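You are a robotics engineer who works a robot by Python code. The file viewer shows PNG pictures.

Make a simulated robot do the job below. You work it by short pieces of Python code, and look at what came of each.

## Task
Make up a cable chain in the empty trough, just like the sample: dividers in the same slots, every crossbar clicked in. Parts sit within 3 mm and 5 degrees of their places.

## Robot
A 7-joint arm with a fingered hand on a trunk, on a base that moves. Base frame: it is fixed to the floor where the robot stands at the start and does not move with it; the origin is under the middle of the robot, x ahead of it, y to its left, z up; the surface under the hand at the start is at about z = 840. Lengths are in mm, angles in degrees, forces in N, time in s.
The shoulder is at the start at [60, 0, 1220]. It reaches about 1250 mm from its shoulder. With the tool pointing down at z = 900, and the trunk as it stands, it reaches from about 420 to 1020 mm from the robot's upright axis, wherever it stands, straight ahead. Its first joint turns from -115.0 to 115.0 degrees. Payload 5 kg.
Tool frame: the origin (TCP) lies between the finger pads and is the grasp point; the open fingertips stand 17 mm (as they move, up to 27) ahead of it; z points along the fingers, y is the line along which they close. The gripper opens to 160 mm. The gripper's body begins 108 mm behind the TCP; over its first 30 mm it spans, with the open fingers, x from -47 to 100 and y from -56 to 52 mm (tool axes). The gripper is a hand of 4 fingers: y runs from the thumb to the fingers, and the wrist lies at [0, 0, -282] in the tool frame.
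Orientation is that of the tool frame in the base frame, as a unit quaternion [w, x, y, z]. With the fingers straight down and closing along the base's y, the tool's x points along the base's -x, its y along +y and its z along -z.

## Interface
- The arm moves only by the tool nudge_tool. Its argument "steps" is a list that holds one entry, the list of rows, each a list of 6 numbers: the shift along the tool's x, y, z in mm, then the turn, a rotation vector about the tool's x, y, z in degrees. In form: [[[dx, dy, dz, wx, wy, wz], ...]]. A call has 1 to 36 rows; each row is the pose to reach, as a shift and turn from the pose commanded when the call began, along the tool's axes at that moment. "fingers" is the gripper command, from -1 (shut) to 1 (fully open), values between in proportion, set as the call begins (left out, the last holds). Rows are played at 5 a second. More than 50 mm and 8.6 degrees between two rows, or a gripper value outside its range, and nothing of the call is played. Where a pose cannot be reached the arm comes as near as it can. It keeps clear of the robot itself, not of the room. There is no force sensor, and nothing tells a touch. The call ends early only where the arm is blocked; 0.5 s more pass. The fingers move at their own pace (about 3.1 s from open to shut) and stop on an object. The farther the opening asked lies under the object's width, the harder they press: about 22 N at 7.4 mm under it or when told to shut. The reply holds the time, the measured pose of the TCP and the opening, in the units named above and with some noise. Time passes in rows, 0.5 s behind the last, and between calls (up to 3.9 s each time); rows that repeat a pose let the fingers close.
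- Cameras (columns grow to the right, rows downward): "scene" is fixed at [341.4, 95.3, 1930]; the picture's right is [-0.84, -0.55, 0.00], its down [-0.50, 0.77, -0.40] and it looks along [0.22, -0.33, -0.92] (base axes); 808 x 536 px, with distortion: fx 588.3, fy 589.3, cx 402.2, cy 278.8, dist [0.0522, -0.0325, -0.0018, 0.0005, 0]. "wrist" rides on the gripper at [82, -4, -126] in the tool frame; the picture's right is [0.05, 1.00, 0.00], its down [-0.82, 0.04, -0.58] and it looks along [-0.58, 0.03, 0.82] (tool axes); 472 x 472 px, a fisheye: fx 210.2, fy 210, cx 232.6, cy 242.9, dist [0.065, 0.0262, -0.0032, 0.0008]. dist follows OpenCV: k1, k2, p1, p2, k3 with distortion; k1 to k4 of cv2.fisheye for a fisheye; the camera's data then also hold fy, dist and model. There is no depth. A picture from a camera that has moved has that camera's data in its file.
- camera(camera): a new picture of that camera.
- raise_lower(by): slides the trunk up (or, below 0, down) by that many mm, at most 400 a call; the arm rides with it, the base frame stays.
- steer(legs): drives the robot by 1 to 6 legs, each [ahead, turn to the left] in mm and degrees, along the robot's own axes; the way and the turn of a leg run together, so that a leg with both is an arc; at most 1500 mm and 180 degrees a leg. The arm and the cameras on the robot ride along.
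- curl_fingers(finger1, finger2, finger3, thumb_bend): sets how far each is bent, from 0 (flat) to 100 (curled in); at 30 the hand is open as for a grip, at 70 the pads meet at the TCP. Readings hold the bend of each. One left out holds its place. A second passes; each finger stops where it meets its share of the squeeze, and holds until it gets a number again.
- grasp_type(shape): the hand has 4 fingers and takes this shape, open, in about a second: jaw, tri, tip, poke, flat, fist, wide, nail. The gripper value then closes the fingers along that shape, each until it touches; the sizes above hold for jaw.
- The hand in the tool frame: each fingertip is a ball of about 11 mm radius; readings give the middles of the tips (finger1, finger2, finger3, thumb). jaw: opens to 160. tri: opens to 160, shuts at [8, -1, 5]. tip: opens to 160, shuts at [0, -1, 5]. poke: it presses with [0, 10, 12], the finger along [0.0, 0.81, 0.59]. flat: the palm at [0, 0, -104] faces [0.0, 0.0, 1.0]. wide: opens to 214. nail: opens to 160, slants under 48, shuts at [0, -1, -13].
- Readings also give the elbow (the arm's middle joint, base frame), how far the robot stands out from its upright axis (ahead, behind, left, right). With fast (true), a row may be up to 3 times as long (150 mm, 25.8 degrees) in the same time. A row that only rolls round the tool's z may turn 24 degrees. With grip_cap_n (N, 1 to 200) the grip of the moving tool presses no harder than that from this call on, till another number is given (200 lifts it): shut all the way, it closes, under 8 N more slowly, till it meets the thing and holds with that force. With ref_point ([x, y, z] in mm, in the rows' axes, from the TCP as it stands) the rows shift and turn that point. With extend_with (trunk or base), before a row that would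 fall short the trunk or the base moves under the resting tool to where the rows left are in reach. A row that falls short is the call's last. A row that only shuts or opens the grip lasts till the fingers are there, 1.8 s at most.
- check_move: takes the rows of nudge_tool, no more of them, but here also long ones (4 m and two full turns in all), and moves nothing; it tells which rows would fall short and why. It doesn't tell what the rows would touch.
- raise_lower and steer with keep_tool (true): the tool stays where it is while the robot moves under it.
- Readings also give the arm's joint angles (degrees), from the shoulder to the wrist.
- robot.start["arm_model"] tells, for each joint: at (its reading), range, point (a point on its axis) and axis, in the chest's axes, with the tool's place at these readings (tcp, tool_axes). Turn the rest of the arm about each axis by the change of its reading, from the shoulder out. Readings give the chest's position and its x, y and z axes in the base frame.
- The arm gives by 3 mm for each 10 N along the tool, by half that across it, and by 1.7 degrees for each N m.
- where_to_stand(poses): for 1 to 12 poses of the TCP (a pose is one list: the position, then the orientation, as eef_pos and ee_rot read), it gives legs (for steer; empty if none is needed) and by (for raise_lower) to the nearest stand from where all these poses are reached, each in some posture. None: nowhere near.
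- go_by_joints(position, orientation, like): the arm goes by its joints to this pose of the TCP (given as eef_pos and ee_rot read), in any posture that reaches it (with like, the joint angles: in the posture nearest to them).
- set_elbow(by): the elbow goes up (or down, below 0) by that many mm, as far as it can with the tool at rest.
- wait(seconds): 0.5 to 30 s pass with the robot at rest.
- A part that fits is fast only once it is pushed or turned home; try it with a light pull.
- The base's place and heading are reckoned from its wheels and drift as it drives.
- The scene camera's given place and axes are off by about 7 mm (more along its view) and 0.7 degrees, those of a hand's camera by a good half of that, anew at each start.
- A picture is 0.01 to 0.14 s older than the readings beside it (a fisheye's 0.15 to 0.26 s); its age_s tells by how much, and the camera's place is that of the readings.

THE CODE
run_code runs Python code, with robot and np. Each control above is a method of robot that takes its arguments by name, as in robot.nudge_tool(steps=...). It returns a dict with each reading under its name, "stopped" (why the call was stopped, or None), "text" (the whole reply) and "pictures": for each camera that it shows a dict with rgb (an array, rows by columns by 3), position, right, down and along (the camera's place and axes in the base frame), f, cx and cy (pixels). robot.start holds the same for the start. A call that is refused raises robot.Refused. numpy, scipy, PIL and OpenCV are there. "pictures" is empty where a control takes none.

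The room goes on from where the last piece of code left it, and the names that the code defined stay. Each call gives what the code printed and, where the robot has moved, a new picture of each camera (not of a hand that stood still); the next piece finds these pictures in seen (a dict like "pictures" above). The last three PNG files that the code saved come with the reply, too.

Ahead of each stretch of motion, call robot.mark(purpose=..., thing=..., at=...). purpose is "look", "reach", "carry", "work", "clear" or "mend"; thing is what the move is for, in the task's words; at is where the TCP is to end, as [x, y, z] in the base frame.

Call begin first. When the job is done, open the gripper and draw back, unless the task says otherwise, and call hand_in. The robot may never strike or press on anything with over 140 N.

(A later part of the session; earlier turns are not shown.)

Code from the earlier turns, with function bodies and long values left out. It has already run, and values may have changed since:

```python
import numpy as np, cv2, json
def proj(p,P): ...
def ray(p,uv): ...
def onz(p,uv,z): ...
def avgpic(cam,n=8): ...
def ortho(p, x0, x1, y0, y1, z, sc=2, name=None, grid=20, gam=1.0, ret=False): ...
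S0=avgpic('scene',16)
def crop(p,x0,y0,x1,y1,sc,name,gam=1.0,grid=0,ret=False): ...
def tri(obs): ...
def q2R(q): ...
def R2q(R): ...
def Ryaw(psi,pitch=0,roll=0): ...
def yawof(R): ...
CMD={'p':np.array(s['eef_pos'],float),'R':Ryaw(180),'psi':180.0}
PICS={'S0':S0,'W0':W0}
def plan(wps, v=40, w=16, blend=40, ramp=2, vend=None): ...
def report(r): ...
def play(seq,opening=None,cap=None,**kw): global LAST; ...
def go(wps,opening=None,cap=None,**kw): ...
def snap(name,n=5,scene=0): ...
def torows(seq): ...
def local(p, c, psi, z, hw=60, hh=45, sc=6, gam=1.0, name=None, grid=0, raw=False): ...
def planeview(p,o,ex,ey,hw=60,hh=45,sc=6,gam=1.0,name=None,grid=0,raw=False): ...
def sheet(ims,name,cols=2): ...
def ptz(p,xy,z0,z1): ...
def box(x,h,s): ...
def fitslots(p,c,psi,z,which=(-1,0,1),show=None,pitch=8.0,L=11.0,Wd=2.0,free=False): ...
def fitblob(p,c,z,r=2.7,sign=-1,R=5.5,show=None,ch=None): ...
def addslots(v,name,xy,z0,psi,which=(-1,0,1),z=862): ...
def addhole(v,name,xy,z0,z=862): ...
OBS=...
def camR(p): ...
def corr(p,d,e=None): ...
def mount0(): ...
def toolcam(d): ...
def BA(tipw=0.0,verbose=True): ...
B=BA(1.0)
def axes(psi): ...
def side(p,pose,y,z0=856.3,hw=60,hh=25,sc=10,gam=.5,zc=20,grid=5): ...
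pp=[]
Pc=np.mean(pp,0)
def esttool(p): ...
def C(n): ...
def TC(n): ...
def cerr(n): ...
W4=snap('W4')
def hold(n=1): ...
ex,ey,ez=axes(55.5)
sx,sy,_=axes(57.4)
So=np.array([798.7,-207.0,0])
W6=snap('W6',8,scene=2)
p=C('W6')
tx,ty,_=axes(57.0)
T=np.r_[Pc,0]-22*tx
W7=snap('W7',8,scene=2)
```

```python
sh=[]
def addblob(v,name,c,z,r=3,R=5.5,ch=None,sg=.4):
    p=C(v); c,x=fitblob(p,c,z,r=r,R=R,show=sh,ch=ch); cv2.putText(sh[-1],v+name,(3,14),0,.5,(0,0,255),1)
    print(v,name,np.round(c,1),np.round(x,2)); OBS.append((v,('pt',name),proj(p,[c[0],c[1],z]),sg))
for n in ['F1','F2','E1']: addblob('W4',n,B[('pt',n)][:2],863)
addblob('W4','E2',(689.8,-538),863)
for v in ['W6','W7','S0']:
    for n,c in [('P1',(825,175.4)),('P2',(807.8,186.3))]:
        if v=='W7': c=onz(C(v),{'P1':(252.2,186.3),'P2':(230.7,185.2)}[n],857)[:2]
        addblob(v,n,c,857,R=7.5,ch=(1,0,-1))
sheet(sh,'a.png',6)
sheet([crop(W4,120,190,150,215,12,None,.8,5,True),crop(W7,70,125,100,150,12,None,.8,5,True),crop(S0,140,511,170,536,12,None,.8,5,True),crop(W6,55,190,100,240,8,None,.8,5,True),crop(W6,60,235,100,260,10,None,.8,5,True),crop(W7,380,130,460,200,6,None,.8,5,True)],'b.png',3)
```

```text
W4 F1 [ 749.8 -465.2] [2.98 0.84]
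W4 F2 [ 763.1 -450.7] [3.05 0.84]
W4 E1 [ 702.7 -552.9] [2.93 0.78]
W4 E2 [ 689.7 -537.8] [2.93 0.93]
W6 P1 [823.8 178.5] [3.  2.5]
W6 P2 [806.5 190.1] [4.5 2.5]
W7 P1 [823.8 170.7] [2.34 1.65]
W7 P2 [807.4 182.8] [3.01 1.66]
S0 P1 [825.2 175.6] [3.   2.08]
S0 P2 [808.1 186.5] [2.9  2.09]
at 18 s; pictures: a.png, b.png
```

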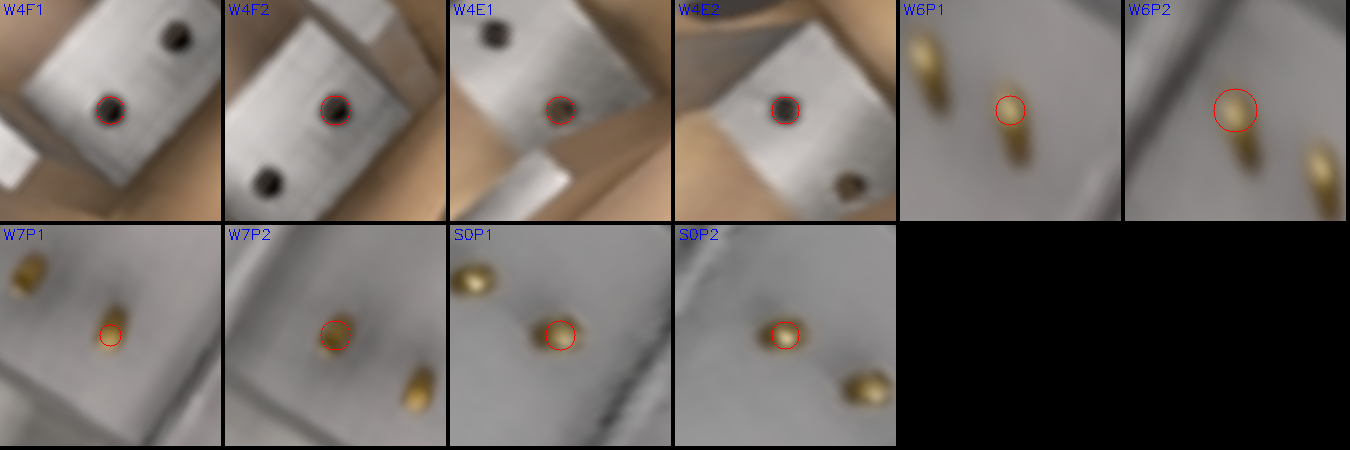

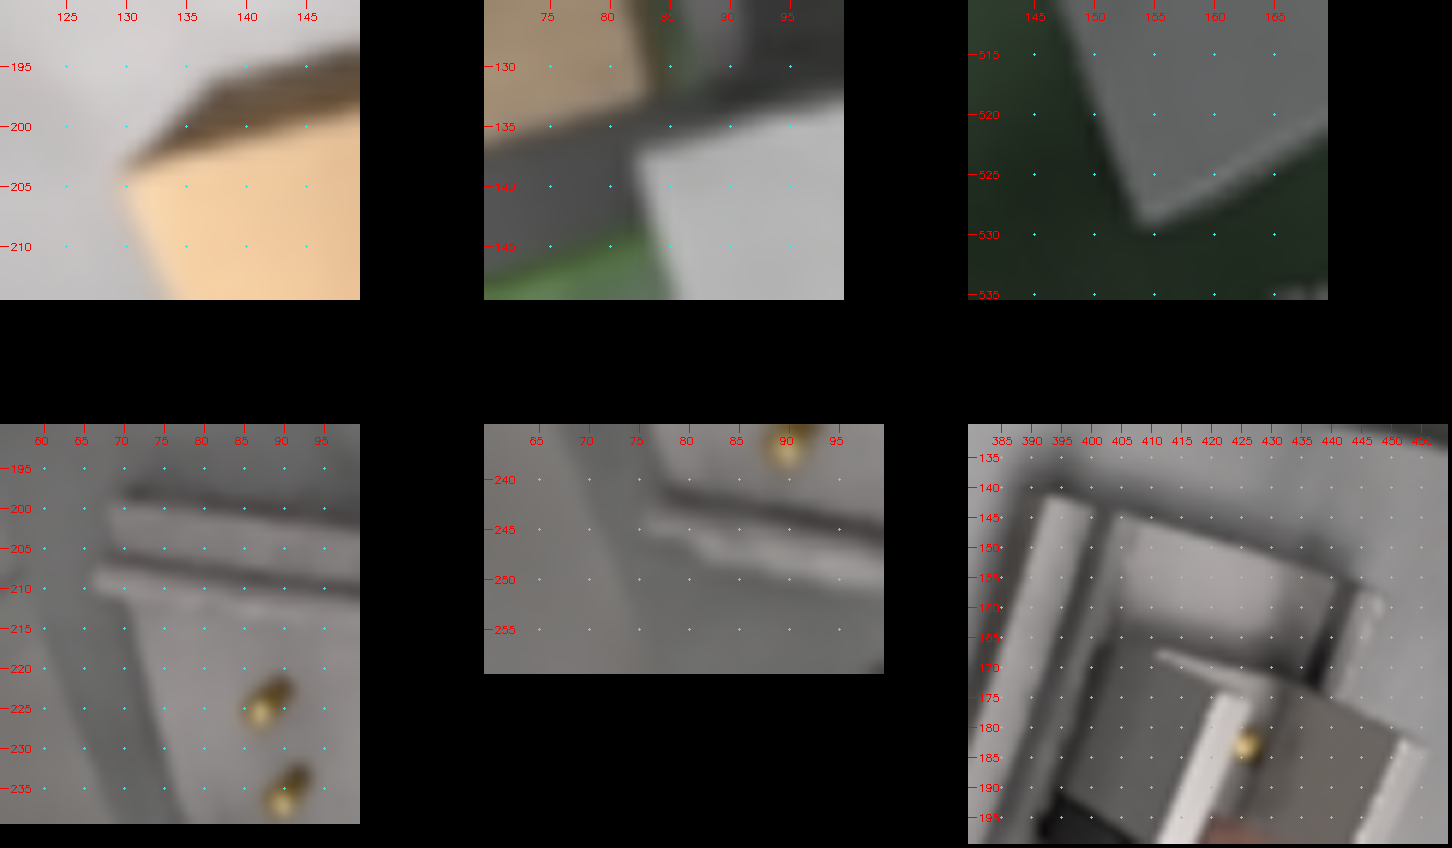

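```python
OBS=[o for o in OBS if o[1][1] not in('P1','P2')]
for v,n,uv in [('W6','P1',(87.9,224.4)),('W6','P2',(90.5,235.6)),('W7','P2',(230.7,185.3)),('W7','P1',(252.1,186.3)),('S0','P1',(153.0,417.1)),('S0','P2',(156.0,427.7)),
 ('W6','T1',(68.0,199.0)),('W7','T1',(290.8,153.6)),('S0','T1',(131.7,408.2)),('W7','T2',(194.2,148.3)),('S0','T2',(143.8,434.8)),('W7','TB',(82.0,137.0)),('S0','TB',(153.7,529.3))]:
    OBS.append((v,('pt',n),np.array(uv),.5))
OBS.append(('W4',('board','B3'),np.array([129.0,203.7]),.5))
B=BA(1.0); CAL={'w':B['w'].copy(),'s':B['s'].copy()}
sheet([local(C('W7'),(B[('pt','P1')]+B[('pt','P2')])[:2]/2,57,z,50,50,7,.9,grid=5) for z in (853,861)],'a.png',2)
```

```text
w [-1.47 -0.82 -3.49 -0.01 -0.69 -0.08] +- [0.65 0.56 0.76 0.13 0.13 0.12]
s [-4.5  -0.02  3.89  0.29  0.07 -0.01] +- [4.78 4.54 1.69 0.21 0.22 0.1 ]
zl [864.51] +- [0.93]
zb [857.] +- [0.99]
W0 [ 0.15 -0.01 -0.25  0.01  0.02 -0.11] +- [0.47 0.46 0.48 0.09 0.08 0.09]
W1 [ 0.01 -0.28  0.42 -0.07 -0.04  0.06] +- [0.43 0.45 0.44 0.09 0.08 0.08]
W2 [-0.25  0.45 -0.49  0.11  0.06 -0.02] +- [0.46 0.44 0.47 0.09 0.09 0.08]
W3 [-0.09 -0.24  0.05 -0.02  0.01  0.06] +- [0.42 0.42 0.44 0.09 0.09 0.1 ]
W4 [ 0.25  0.02  0.27 -0.01 -0.   -0.04] +- [0.41 0.4  0.43 0.09 0.09 0.09]
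W6 [-0.11 -0.09 -0.11 -0.03  0.01  0.02] +- [0.46 0.5  0.49 0.1  0.09 0.09]
W7 [ 0.02  0.17  0.11  0.04  0.01 -0.05] +- [0.46 0.5  0.49 0.1  0.1  0.1 ]
('link', 'd') [ 609.49 -479.15  172.55] +- [0.47 0.41 1.29]
('link', 'f') [ 561.36 -606.16 -111.4 ] +- [0.5  0.53 1.54]
('link', 'c') [ 433.03 -431.63  -31.59] +- [0.6  0.6  1.49]
('link', 'e') [ 478.5  -577.99   75.11] +- [0.51 0.55 1.69]
('pt', 'F1') [ 749.99 -465.31  863.62] +- [0.48 0.49 1.11]
('pt', 'F2') [ 763.34 -450.74  863.42] +- [0.48 0.53 1.1 ]
('pt', 'E1') [ 702.34 -552.99  863.24] +- [0.57 0.53 1.17]
('pt', 'E2') [ 688.42 -537.87  861.89] +- [4.52 1.05 5.63]
('link', 'a') [ 686.92 -382.91   68.91] +- [0.59 0.56 1.4 ]
('link', 'b') [ 533.84 -348.59   60.79] +- [0.66 0.72 1.66]
('board', 'B1') [ 600.9 -797.9] +- [1.03 1.22]
('board', 'B2') [ 267.43 -611.89] +- [0.88 0.92]
('board', 'B3') [ 825.54 -394.51] +- [0.64 0.74]
('board', 'B4') [ 492.39 -208.45] +- [0.96 1.07]
('pt', 'P1') [824.63 172.71 859.01] +- [0.75 0.78 1.35]
('pt', 'P2') [807.89 183.42 858.73] +- [0.77 0.78 1.38]
('pt', 'T1') [870.19 181.56 852.48] +- [0.8  0.8  1.42]
('pt', 'T2') [797.54 228.38 853.66] +- [0.95 0.87 2.29]
('pt', 'TB') [702.76 310.17 840.14] +- [1.28 1.08 1.8 ]
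[('W2', 'd', [0.0, -0.0]), ('W2', 'd', [0.1, -0.0]), ('W2', 'f', [-0.2, -0.1]), ('W2', 'f', [-0.0, -0.0]), ('W1', 'c', [-0.1, -0.1]), ('W1', 'c', [-0.1, -0.1]), ('W1', 'd', [-0.0, -0.0]), ('W1', 'd', [-0.1, -0.1]), ('W1', 'e', [0.1, 0.1]), ('W1', 'e', [0.0, 0.1]), ('W1', 'f', [0.1, 0.3]), ('W1', 'f', [-0.0, 0.1]), ('W0', 'c', [-0.1, 0.3]), ('W0', 'c', [-0.1, 0.4]), ('W0', 'e', [0.1, -0.2]), ('W0', 'e', [0.1, -0.2]), ('W0', 'f', [0.0, -0.1]), ('W0', 'f', [-0.0, -0.1]), ('W2', 'F1', [-0.1, -0.2]), ('W2', 'F2', [0.1, 0.4]), ('W2', 'E1', [-0.3, -0.3]), ('W3', 'F1', [0.3, -0.2]), ('W3', 'F2', [-0.1, 0.1]), ('W3', 'E1', [0.0, -0.2]), ('W3', 'E2', [0.0, -0.0]), ('S0', 'F1', [-0.1, 0.0]), ('S0', 'F2', [-0.1, -0.0]), ('S0', 'E1', [-0.1, -0.2]), ('W2', 'a', [-0.0, -0.0]), ('W2', 'a', [0.0, 0.0]), ('W1', 'b', [-0.1, 0.0]), ('W1', 'b', [0.1, -0.0]), ('W0', 'B1', [-0.2, -0.1]), ('W0', 'B2', [-0.0, 0.3]), ('W0', 'B3', [0.0, -0.3]), ('W1', 'B2', [0.1, -0.2]), ('W1', 'B1', [0.2, 0.0]), ('W1', 'B3', [-0.0, 0.3]), ('W2', 'B4', [-0.1, 0.1]), ('W2', 'B2', [0.1, 0.3]), ('W3', 'B3', [-0.1, 0.3]), ('S0', 'B3', [0.3, 0.3]), ('S0', 'B1', [0.0, 0.1]), ('S0', 'B2', [0.4, 0.1]), ('S0', 'B4', [-0.1, -0.1]), ('W4', 'F1', [-0.0, 0.1]), ('W4', 'F2', [-0.2, 0.0]), ('W4', 'E1', [0.3, 0.0]), ('W4', 'E2', [-0.0, 0.0]), ('W6', 'P1', [0.0, -0.1]), ('W6', 'P2', [0.1, -0.1]), ('W7', 'P2', [-0.2, -0.0]), ('W7', 'P1', [-0.1, 0.0]), ('S0', 'P1', [-0.1, -0.1]), ('S0', 'P2', [-0.2, -0.3]), ('W6', 'T1', [0.1, 0.2]), ('W7', 'T1', [0.0, -0.1]), ('S0', 'T1', [0.1, -0.2]), ('W7', 'T2', [0.5, 0.4]), ('S0', 'T2', [-0.4, 18.5]), ('W7', 'TB', [-0.4, -0.5]), ('S0', 'TB', [0.7, -0.6]), ('W4', 'B3', [-0.1, -0.3])]
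tips [array([0.3, 1.1]), array([ 0.3, -0.5]), array([ 0.5, -0.3]), array([ 0.7, -0.2])] cam in tool [  83.95317998   -6.62446239 -127.77312147]
at 18 s; pictures: a.png
```

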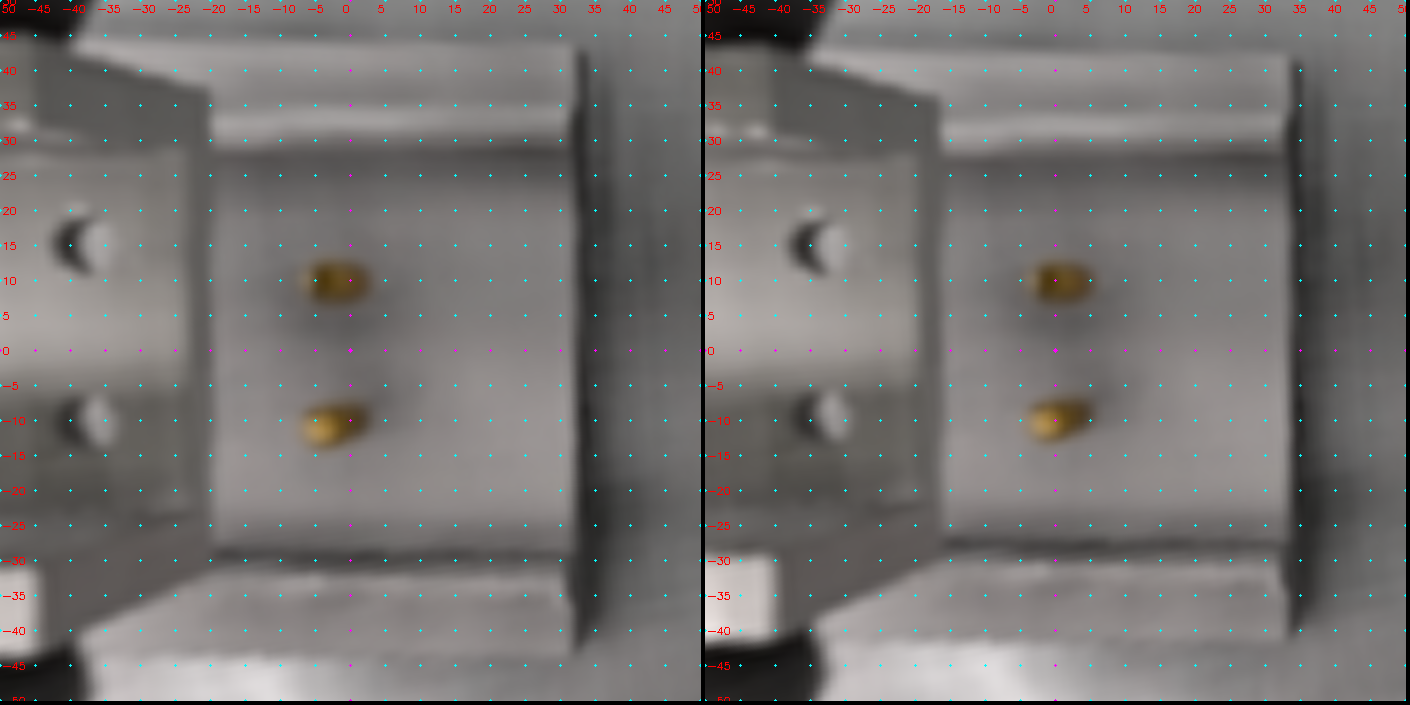

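```python
OBS=[o for o in OBS if not(o[0]=='S0' and o[1][1]=='T2')]+[('S0',('pt','T2'),np.array([143.8,453.8]),.5)]
B=BA(1.0,False); CAL={'w':B['w'].copy(),'s':B['s'].copy()}
for k in ['P1','P2','T1','T2','TB']: print(k,B[('pt',k)])
for n in ['W5','W6']:
    p=TC(n); H=np.array([fitblob(p,(2,y),-22.6,r=3)[0] for y in (11,-9)]); print(n,H.round(2))
Hc=H.mean(0); Hpsi=np.degrees(np.arctan2(*(H[0]-H[1])[::-1]))-90; print(Hc,Hpsi)
Pc=(B[('pt','P1')]+B[('pt','P2')])[:2]/2
TP=57.1; tx,ty,_=axes(TP)
e,er=cerr('W7')
G=np.r_[Pc,897]-Hc[0]*tx-Hc[1]*ty-e
print(Pc,G)
r=go([(G[0],G[1],G[2]+8,TP),(*G,TP)],v=12,blend=8)
W8=snap('W8',6); cerr('W8')
crop(W8,170,130,310,290,8,'b.png',0.8,grid=10)
sheet([local(C(n),Pc,57,852.5,50,50,7,.9,grid=5) for n in ('W7','W8')],'a.png',2)
```

```text
P1 [824.67036872 172.56746452 858.7836243 ]
P2 [807.92180969 183.29439552 858.51644848]
T1 [870.2856611  181.41079869 852.18615647]
T2 [797.06273735 228.78501014 852.07938736]
TB [703.06850111 309.93873075 840.54629335]
W5 [[ 1.7  10.88]
 [ 1.7  -8.94]]
W6 [[ 1.87 11.1 ]
 [ 2.13 -9.03]]
[1.99850183 1.03465841] 0.7597186185897584
W7 est-cmd [ 0.82  1.75 -0.14] cam [ 0.9  1.4 -0.5] read [0.8 2.1 0.2] rot(world) [ 0.29 -0.08 -0.11]
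[816.2960892  177.93093002] [815.25734495 173.94068921 897.14477982]
t 19.7 pos [815.3, 175.8, 895.9] cmd [815.3 173.9 897.1] psi 57.1 err [ 0.   1.9 -1.2] roterr [0.04 0.41 0.28] open 49.8 stopped None
   tips [[29.4, 94.2, 3.8], [-0.4, 35.1, 5.8], [-30.0, 94.3, 4.9], [-0.5, -37.9, 3.7]] J [-17.7, 53.7, -7.4, 83.2, 9.1, 43.5, 39.9] chestz 1220.6
W8 est-cmd [ 0.72  1.9  -1.41] cam [ 1.4  1.9 -1.6] read [ 0.   1.9 -1.2] rot(world) [ 0.25 -0.15 -0.3 ]
at 20 s; pictures: scene, wrist, b.png, a.png
```

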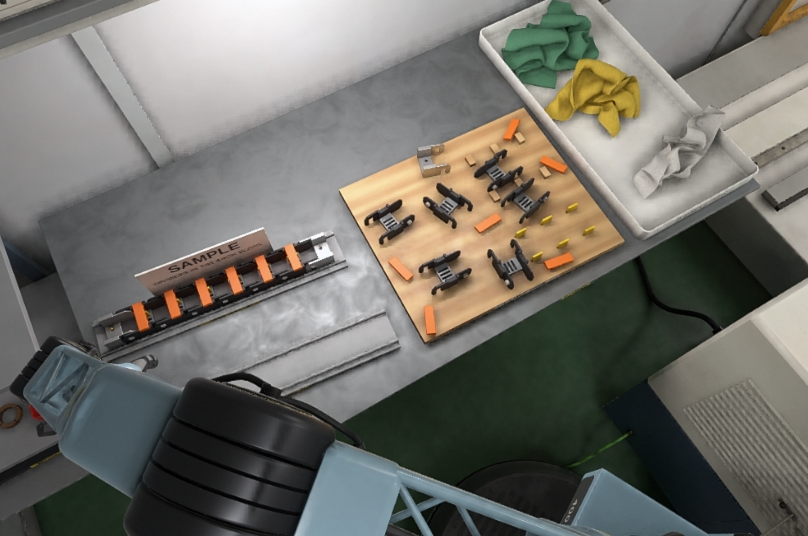

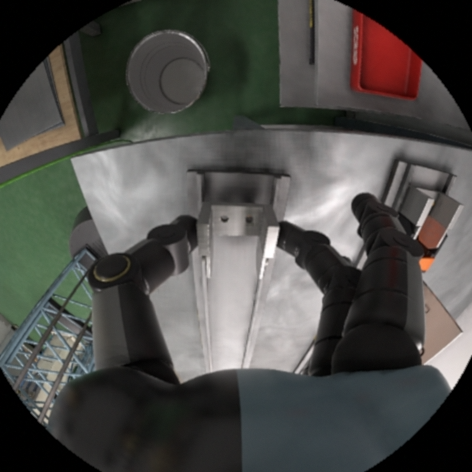

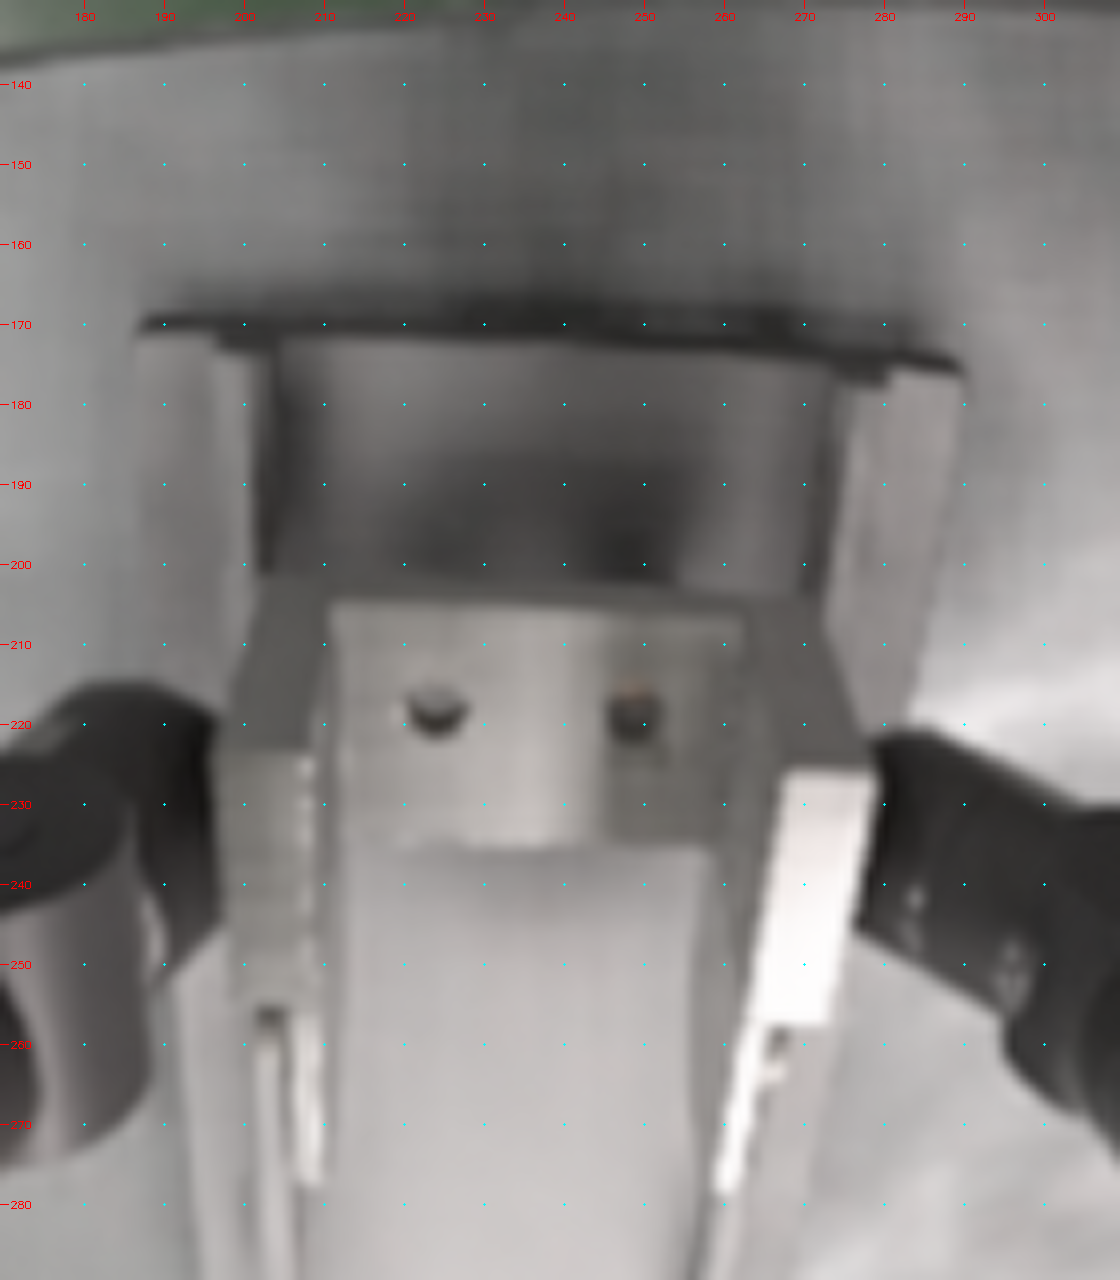

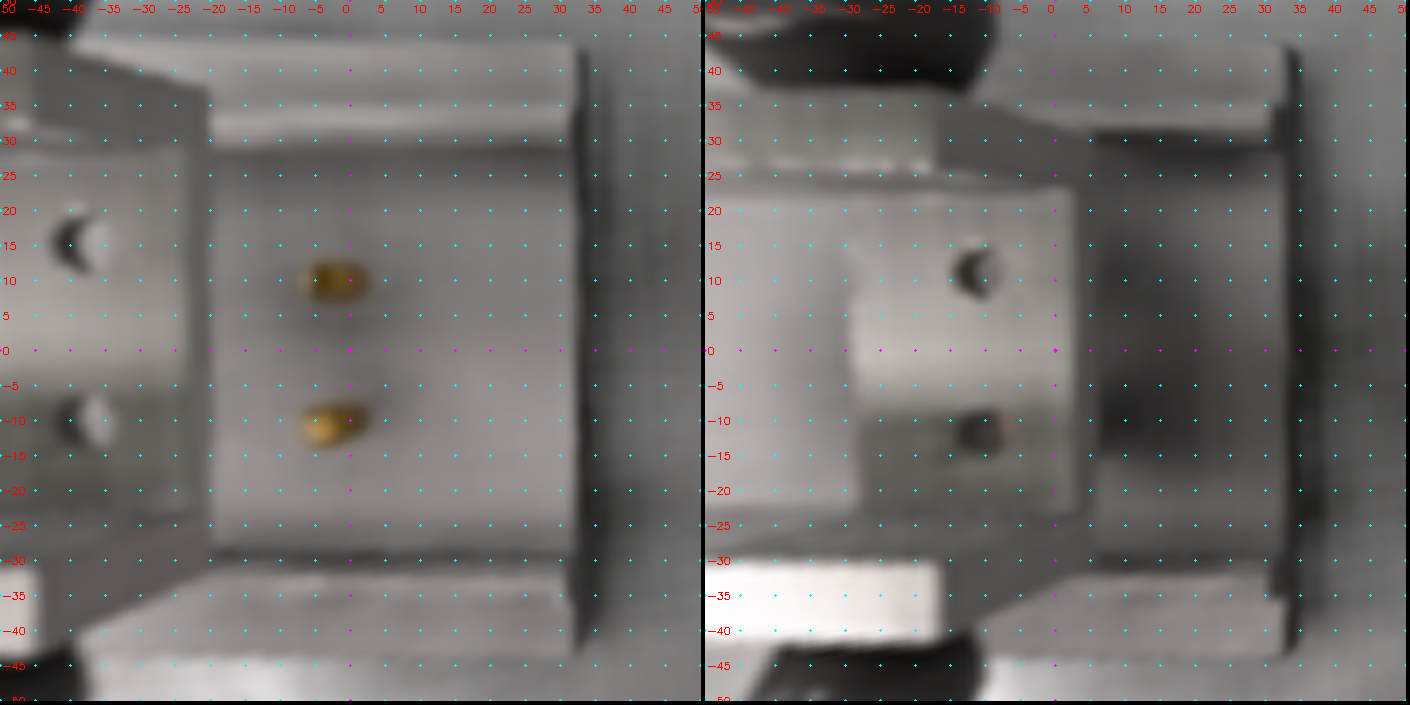

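```python
G=CMD['p']+0.3*tx
r=go([(G[0],G[1],879.5,TP+.1)],v=5)
W9=snap('W9',6); cerr('W9')
crop(W9,150,150,330,300,7,'b.png',0.7,grid=10)
sheet([local(C(n),Pc,57,z,50,50,7,.7,grid=5) for n,z in (('W9',852.3),('W9',858.3))],'a.png',2)
```

```text
t 21.2 pos [816.0, 174.4, 879.8] cmd [815.4 174.2 879.5] psi 57.2 err [0.6 0.2 0.3] roterr [ 0.09  0.31 -0.03] open 49.8 stopped None
   tips [[29.4, 94.2, 3.8], [-0.4, 35.1, 5.8], [-30.0, 94.3, 4.9], [-0.5, -37.9, 3.7]] J [-17.6, 55.0, -7.2, 82.8, 9.0, 42.7, 39.5] chestz 1220.6
W9 est-cmd [ 1.08  0.41 -0.04] cam [ 1.6  0.6 -0.4] read [0.6 0.2 0.3] rot(world) [ 0.2  -0.03  0.02]
at 21 s; pictures: scene, wrist, b.png, a.png
```

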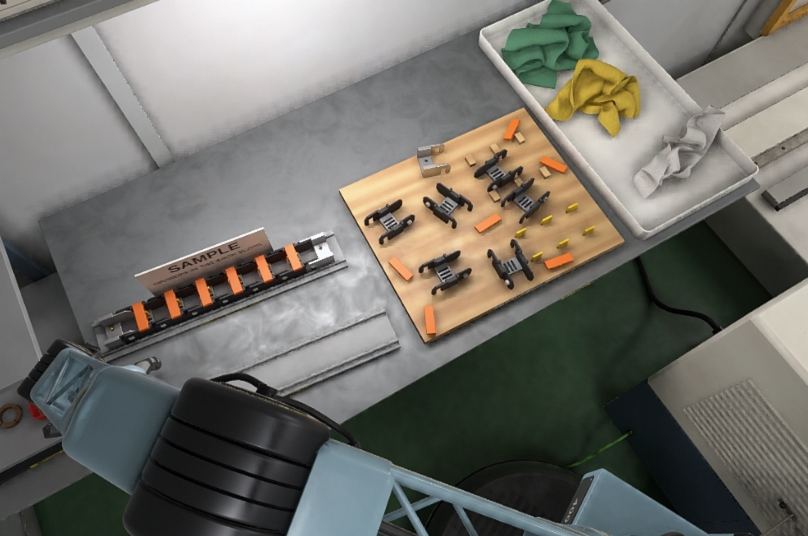

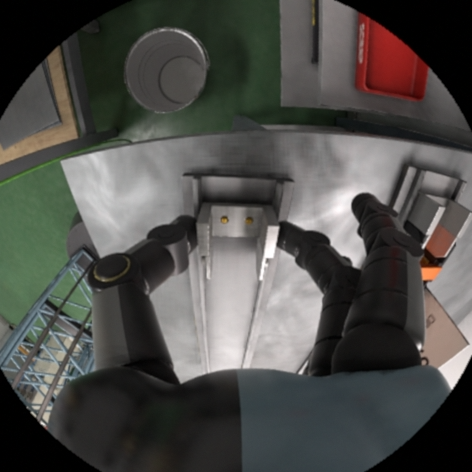

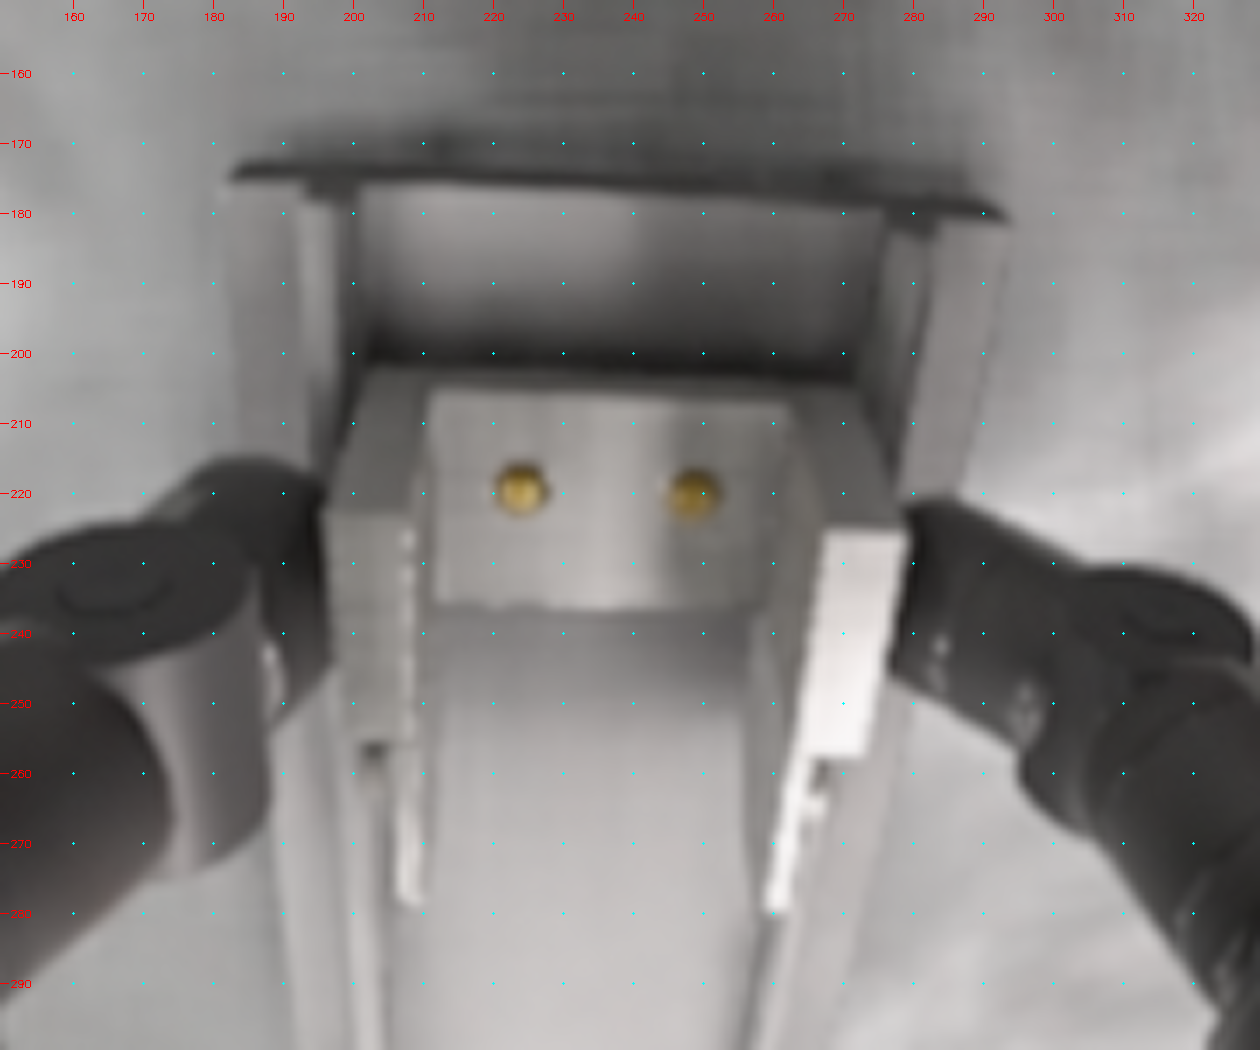

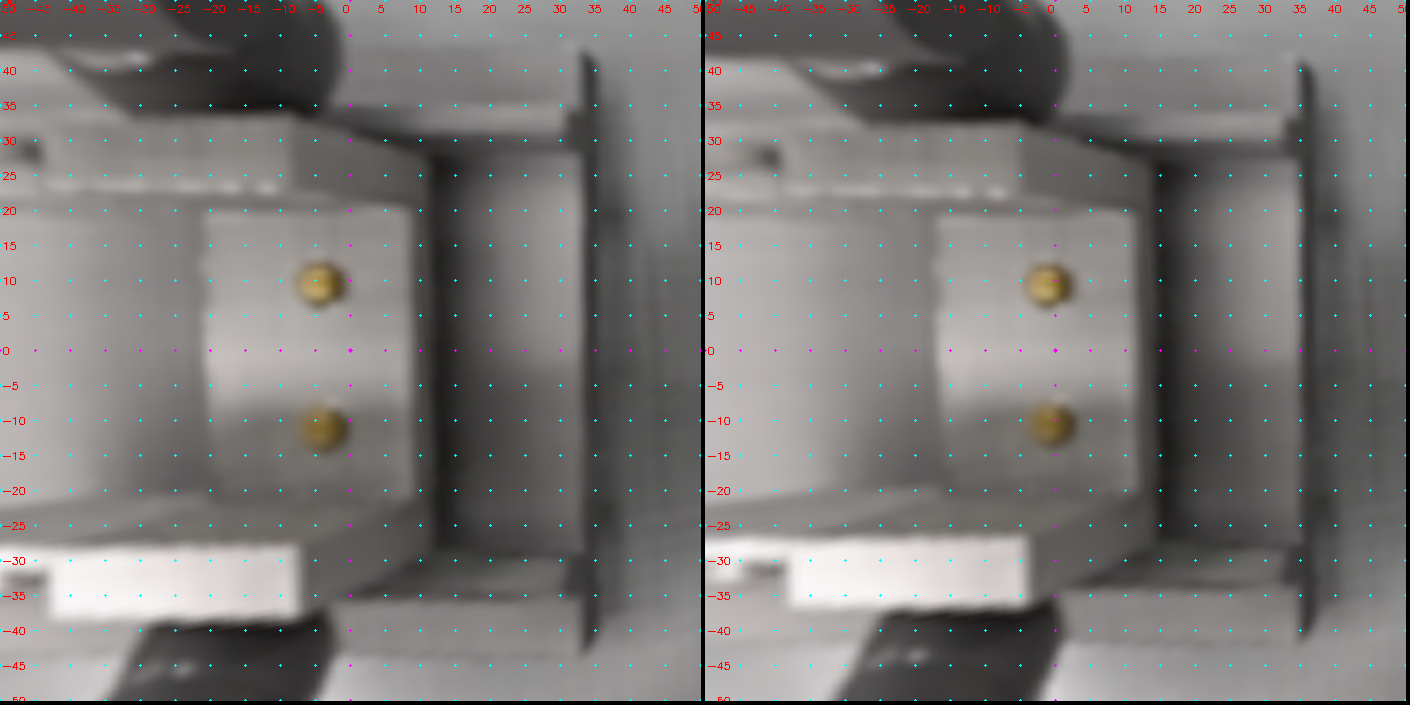

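```python
robot.mark(purpose='work',thing='fixed-end bracket',at=[816,175,879])
G=CMD['p'].copy()
r=go([(G[0],G[1],874.5,CMD['psi'])],v=3)
W10=snap('W10',6); cerr('W10')
crop(W10,150,150,330,300,7,'b.png',0.7,grid=10)
sheet([local(C(n),Pc,57,z,50,50,7,.7,grid=5) for n,z in (('W10',852.3),('W10',858.3))],'a.png',2)
```

```text
t 22.1 pos [815.7, 174.1, 877.7] cmd [815.4 174.2 874.5] psi 57.2 err [ 0.3 -0.1  3.2] roterr [-0.11  0.2  -0.03] open 49.8 stopped None
   tips [[29.4, 94.2, 3.8], [-0.4, 35.1, 5.8], [-30.0, 94.3, 4.9], [-0.5, -37.9, 3.7]] J [-17.6, 55.2, -7.3, 82.9, 9.0, 42.2, 39.6] chestz 1220.7
W10 est-cmd [-0.02  0.83  3.56] cam [-0.3  1.7  3.9] read [ 0.3 -0.1  3.2] rot(world) [ 0.09 -0.11 -0.06]
at 22 s; pictures: scene, wrist, b.png, a.png
```

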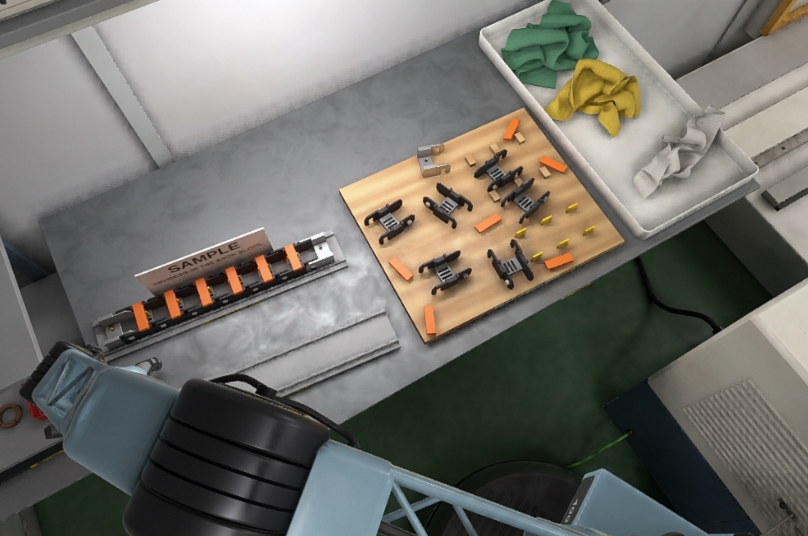

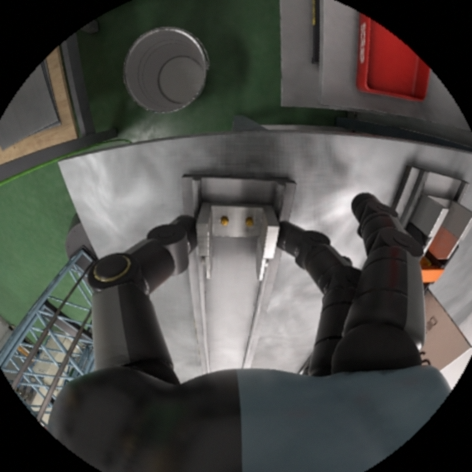

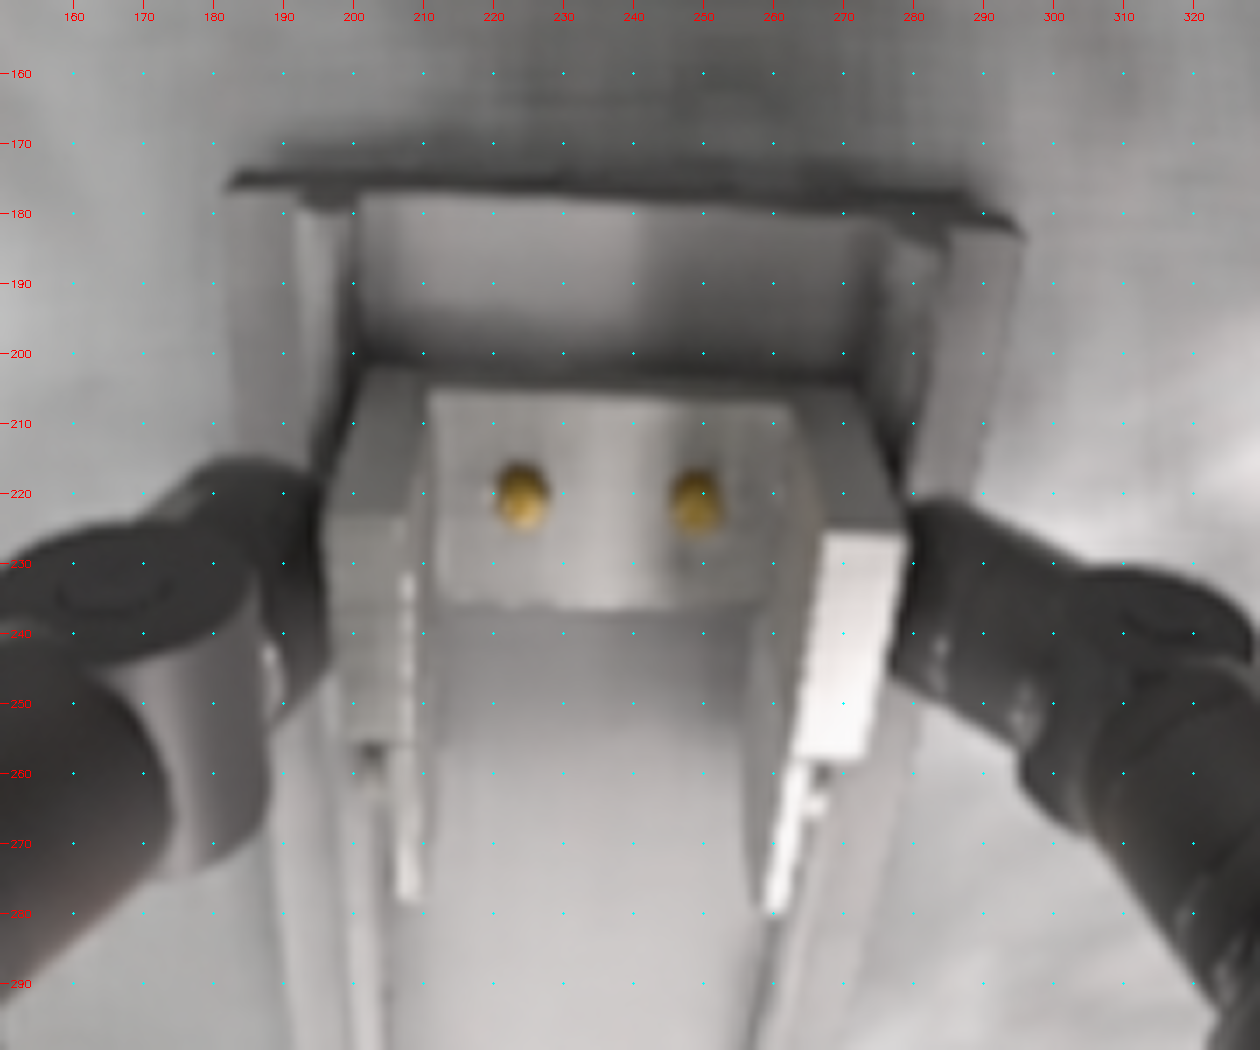

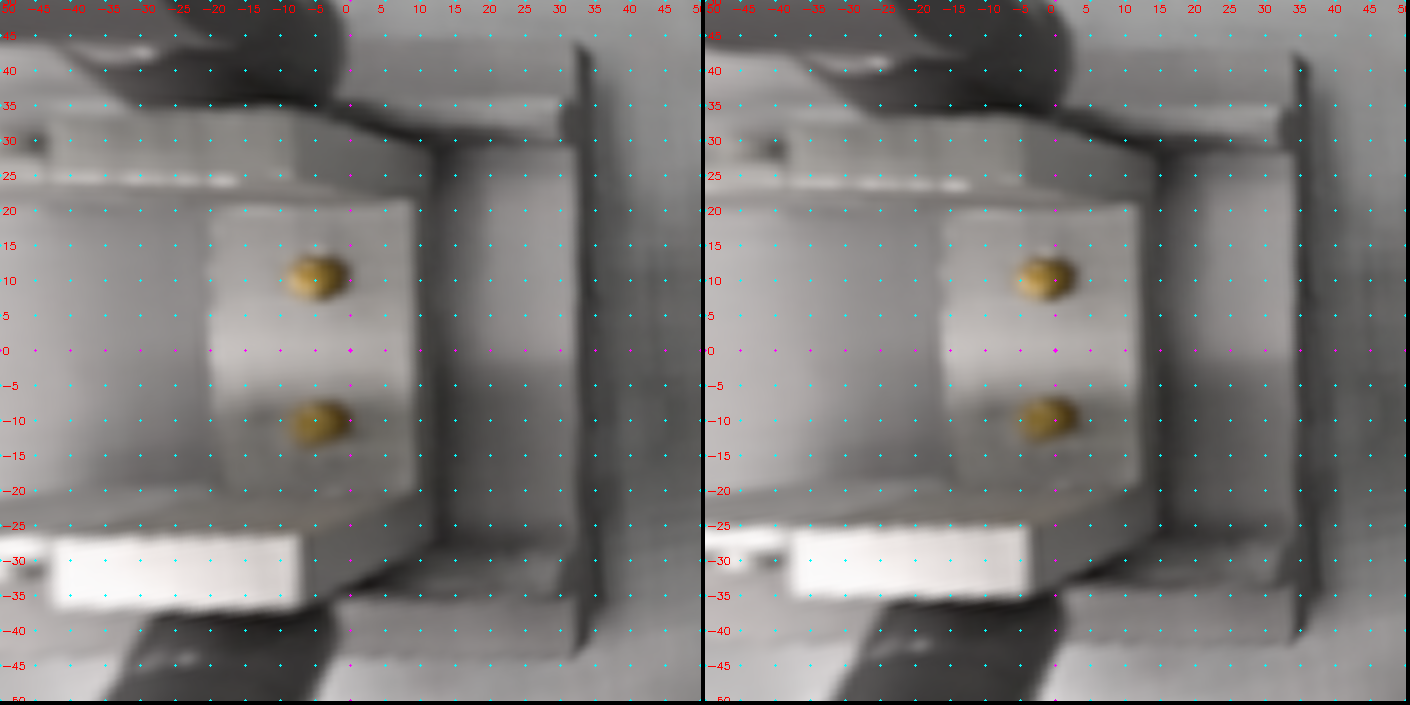

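```python
r=go([(G[0],G[1],883.0,CMD['psi'])],v=5)
W11=snap('W11',6); cerr('W11')
sheet([crop(PICS[n],170,160,310,290,5,None,0.7,10,True) for n in ('W9','W10','W11')],'a.png',2)
```

```text
t 23.2 pos [816.0, 174.3, 881.7] cmd [815.4 174.2 883. ] psi 57.2 err [ 0.6  0.1 -1.3] roterr [-0.05  0.1  -0.03] open 49.8 stopped None
   tips [[29.4, 94.2, 3.8], [-0.4, 35.1, 5.8], [-30.0, 94.3, 4.9], [-0.5, -37.9, 3.7]] J [-17.7, 54.7, -7.3, 83.0, 8.9, 42.7, 39.6] chestz 1220.6
W11 est-cmd [ 0.32  0.54 -0.85] cam [ 0.1  1.  -0.4] read [ 0.6  0.1 -1.3] rot(world) [ 0.04 -0.05 -0.01]
at 23 s; pictures: scene, wrist, a.png
```

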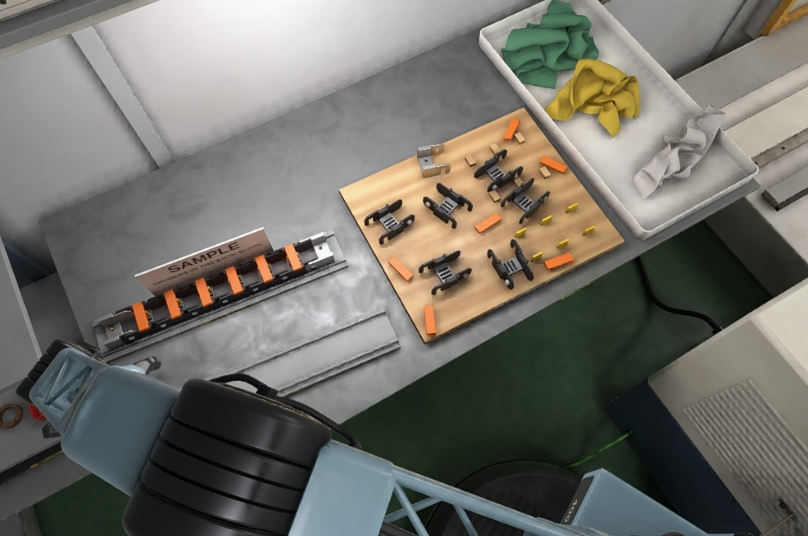

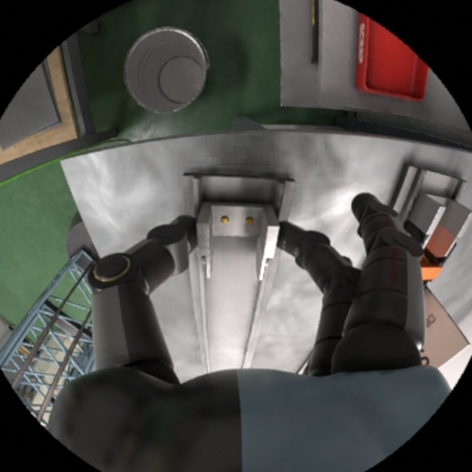

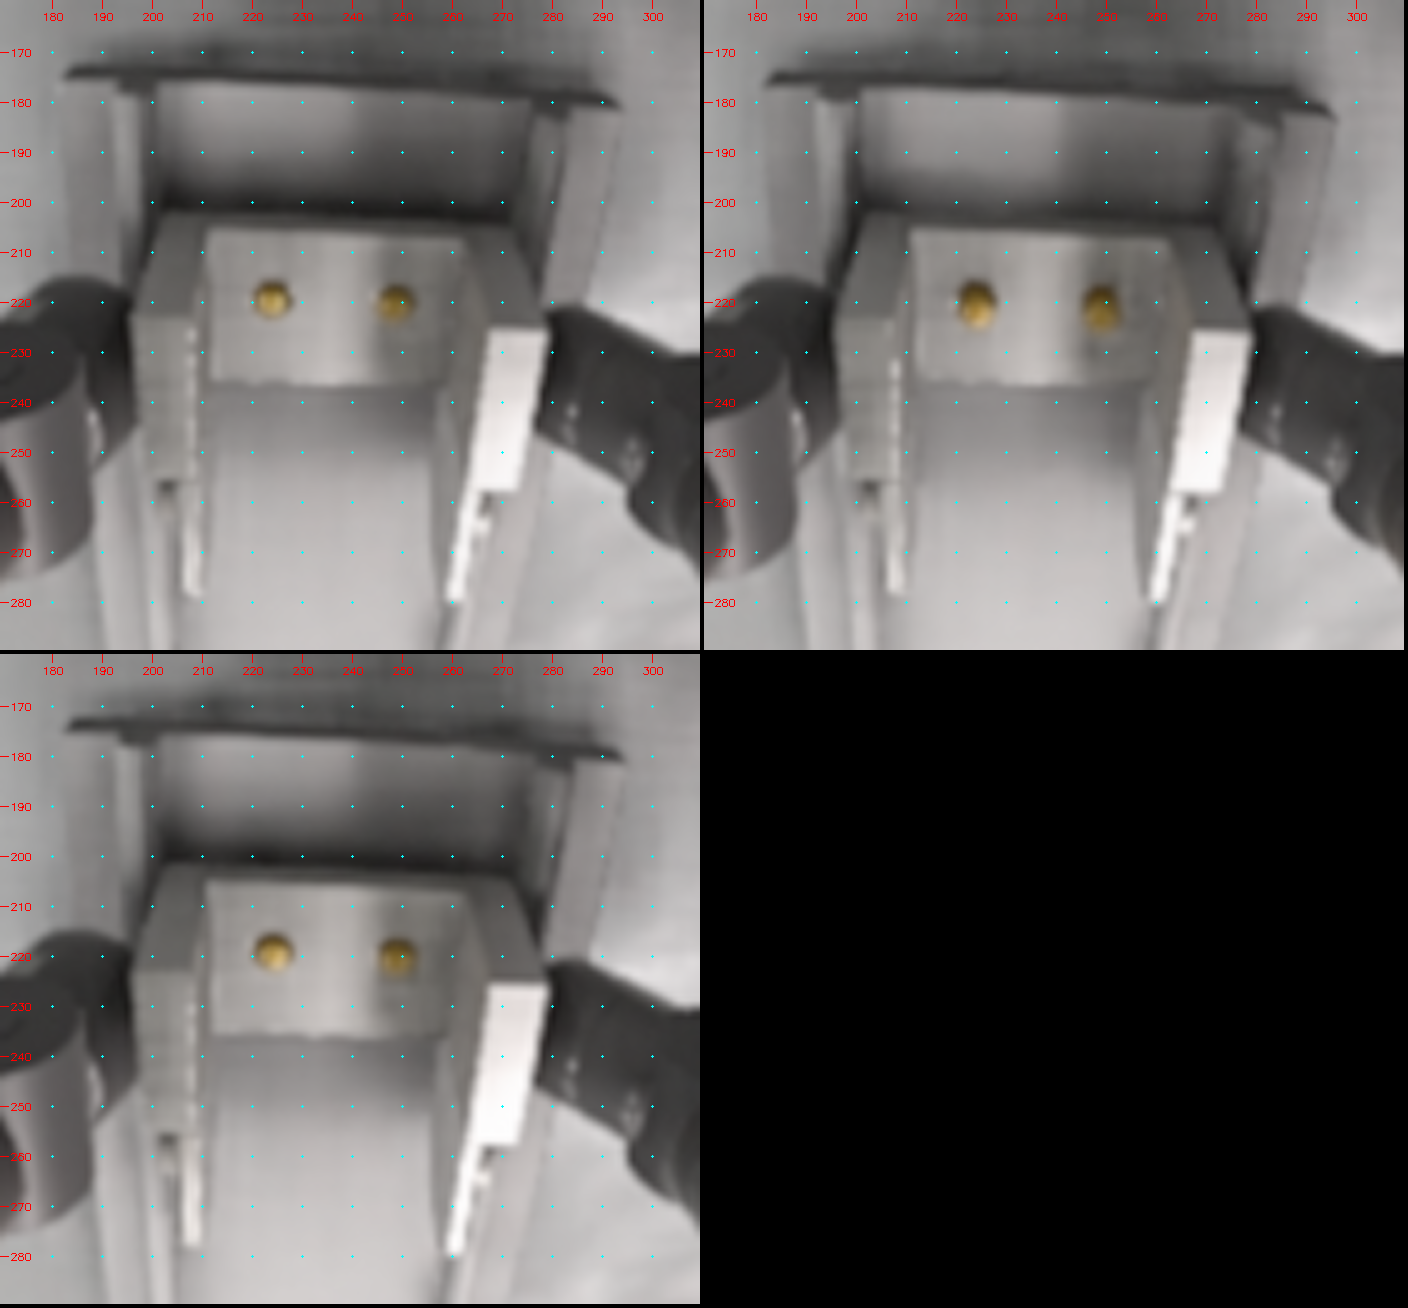

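```python
G=CMD['p'].copy(); psi=CMD['psi']
seq=[(G[0],G[1],z,psi) for z in (888,894,896,892,887,883,880,877,874,872,870.5)]
r=play(seq)
W12=snap('W12',6); cerr('W12')
sheet([crop(PICS[n],170,160,310,290,5,None,0.7,10,True) for n in ('W10','W12')],'a.png',2)
def edgeprof(p,c,psi,z,x0,x1,y0,y1):
    ex,ey,_=axes(psi); xs=np.arange(x0,x1,.1); ys=np.arange(y0,y1,.5)
    P=np.r_[c[:2],z]+xs[None,:,None]*ex+ys[:,None,None]*ey
    uv=proj(p,P).astype(np.float32); g=cv2.remap(p['rgb'].mean(2).astype(np.float32),uv[...,0],uv[...,1],cv2.INTER_CUBIC).mean(0)
    from scipy.ndimage import gaussian_filter1d
    d=gaussian_filter1d(g,4,order=1); k=np.argmax(np.abs(d[8:-8]))+8
    return round(xs[k],2)
for n in ['W9','W10','W11','W12']:
    p=C(n); a=edgeprof(p,Pc,57,852.2,30,34.5,-5,20); b=edgeprof(p,Pc,57,852.2,6.5,11.5,-5,15); print(n,a,b,round(a-b,2), 'in hand',edgeprof(TC(n),(0,0),0,-22.6,11,16,-5,15))
```

```text
t 25.4 pos [816.3, 174.6, 877.2] cmd [815.4 174.2 870.5] psi 57.2 err [0.9 0.4 6.7] roterr [-0.11  0.2  -0.03] open 50.0 stopped None
   tips [[29.4, 94.2, 3.8], [-0.4, 35.1, 5.8], [-30.0, 94.3, 4.9], [-0.5, -37.9, 3.7]] J [-17.6, 55.3, -7.3, 82.8, 9.0, 42.3, 39.5] chestz 1220.3
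W12 est-cmd [1.29 0.49 6.28] cam [1.7 0.6 5.9] read [0.9 0.4 6.7] rot(world) [ 0.09 -0.16 -0.01]
W9 33.1 8.6 24.5 in hand 13.5
W10 32.2 9.0 23.2 in hand 13.4
W11 32.1 7.4 24.7 in hand 13.7
W12 33.1 10.0 23.1 in hand 13.3
at 25 s; pictures: scene, wrist, a.png
```

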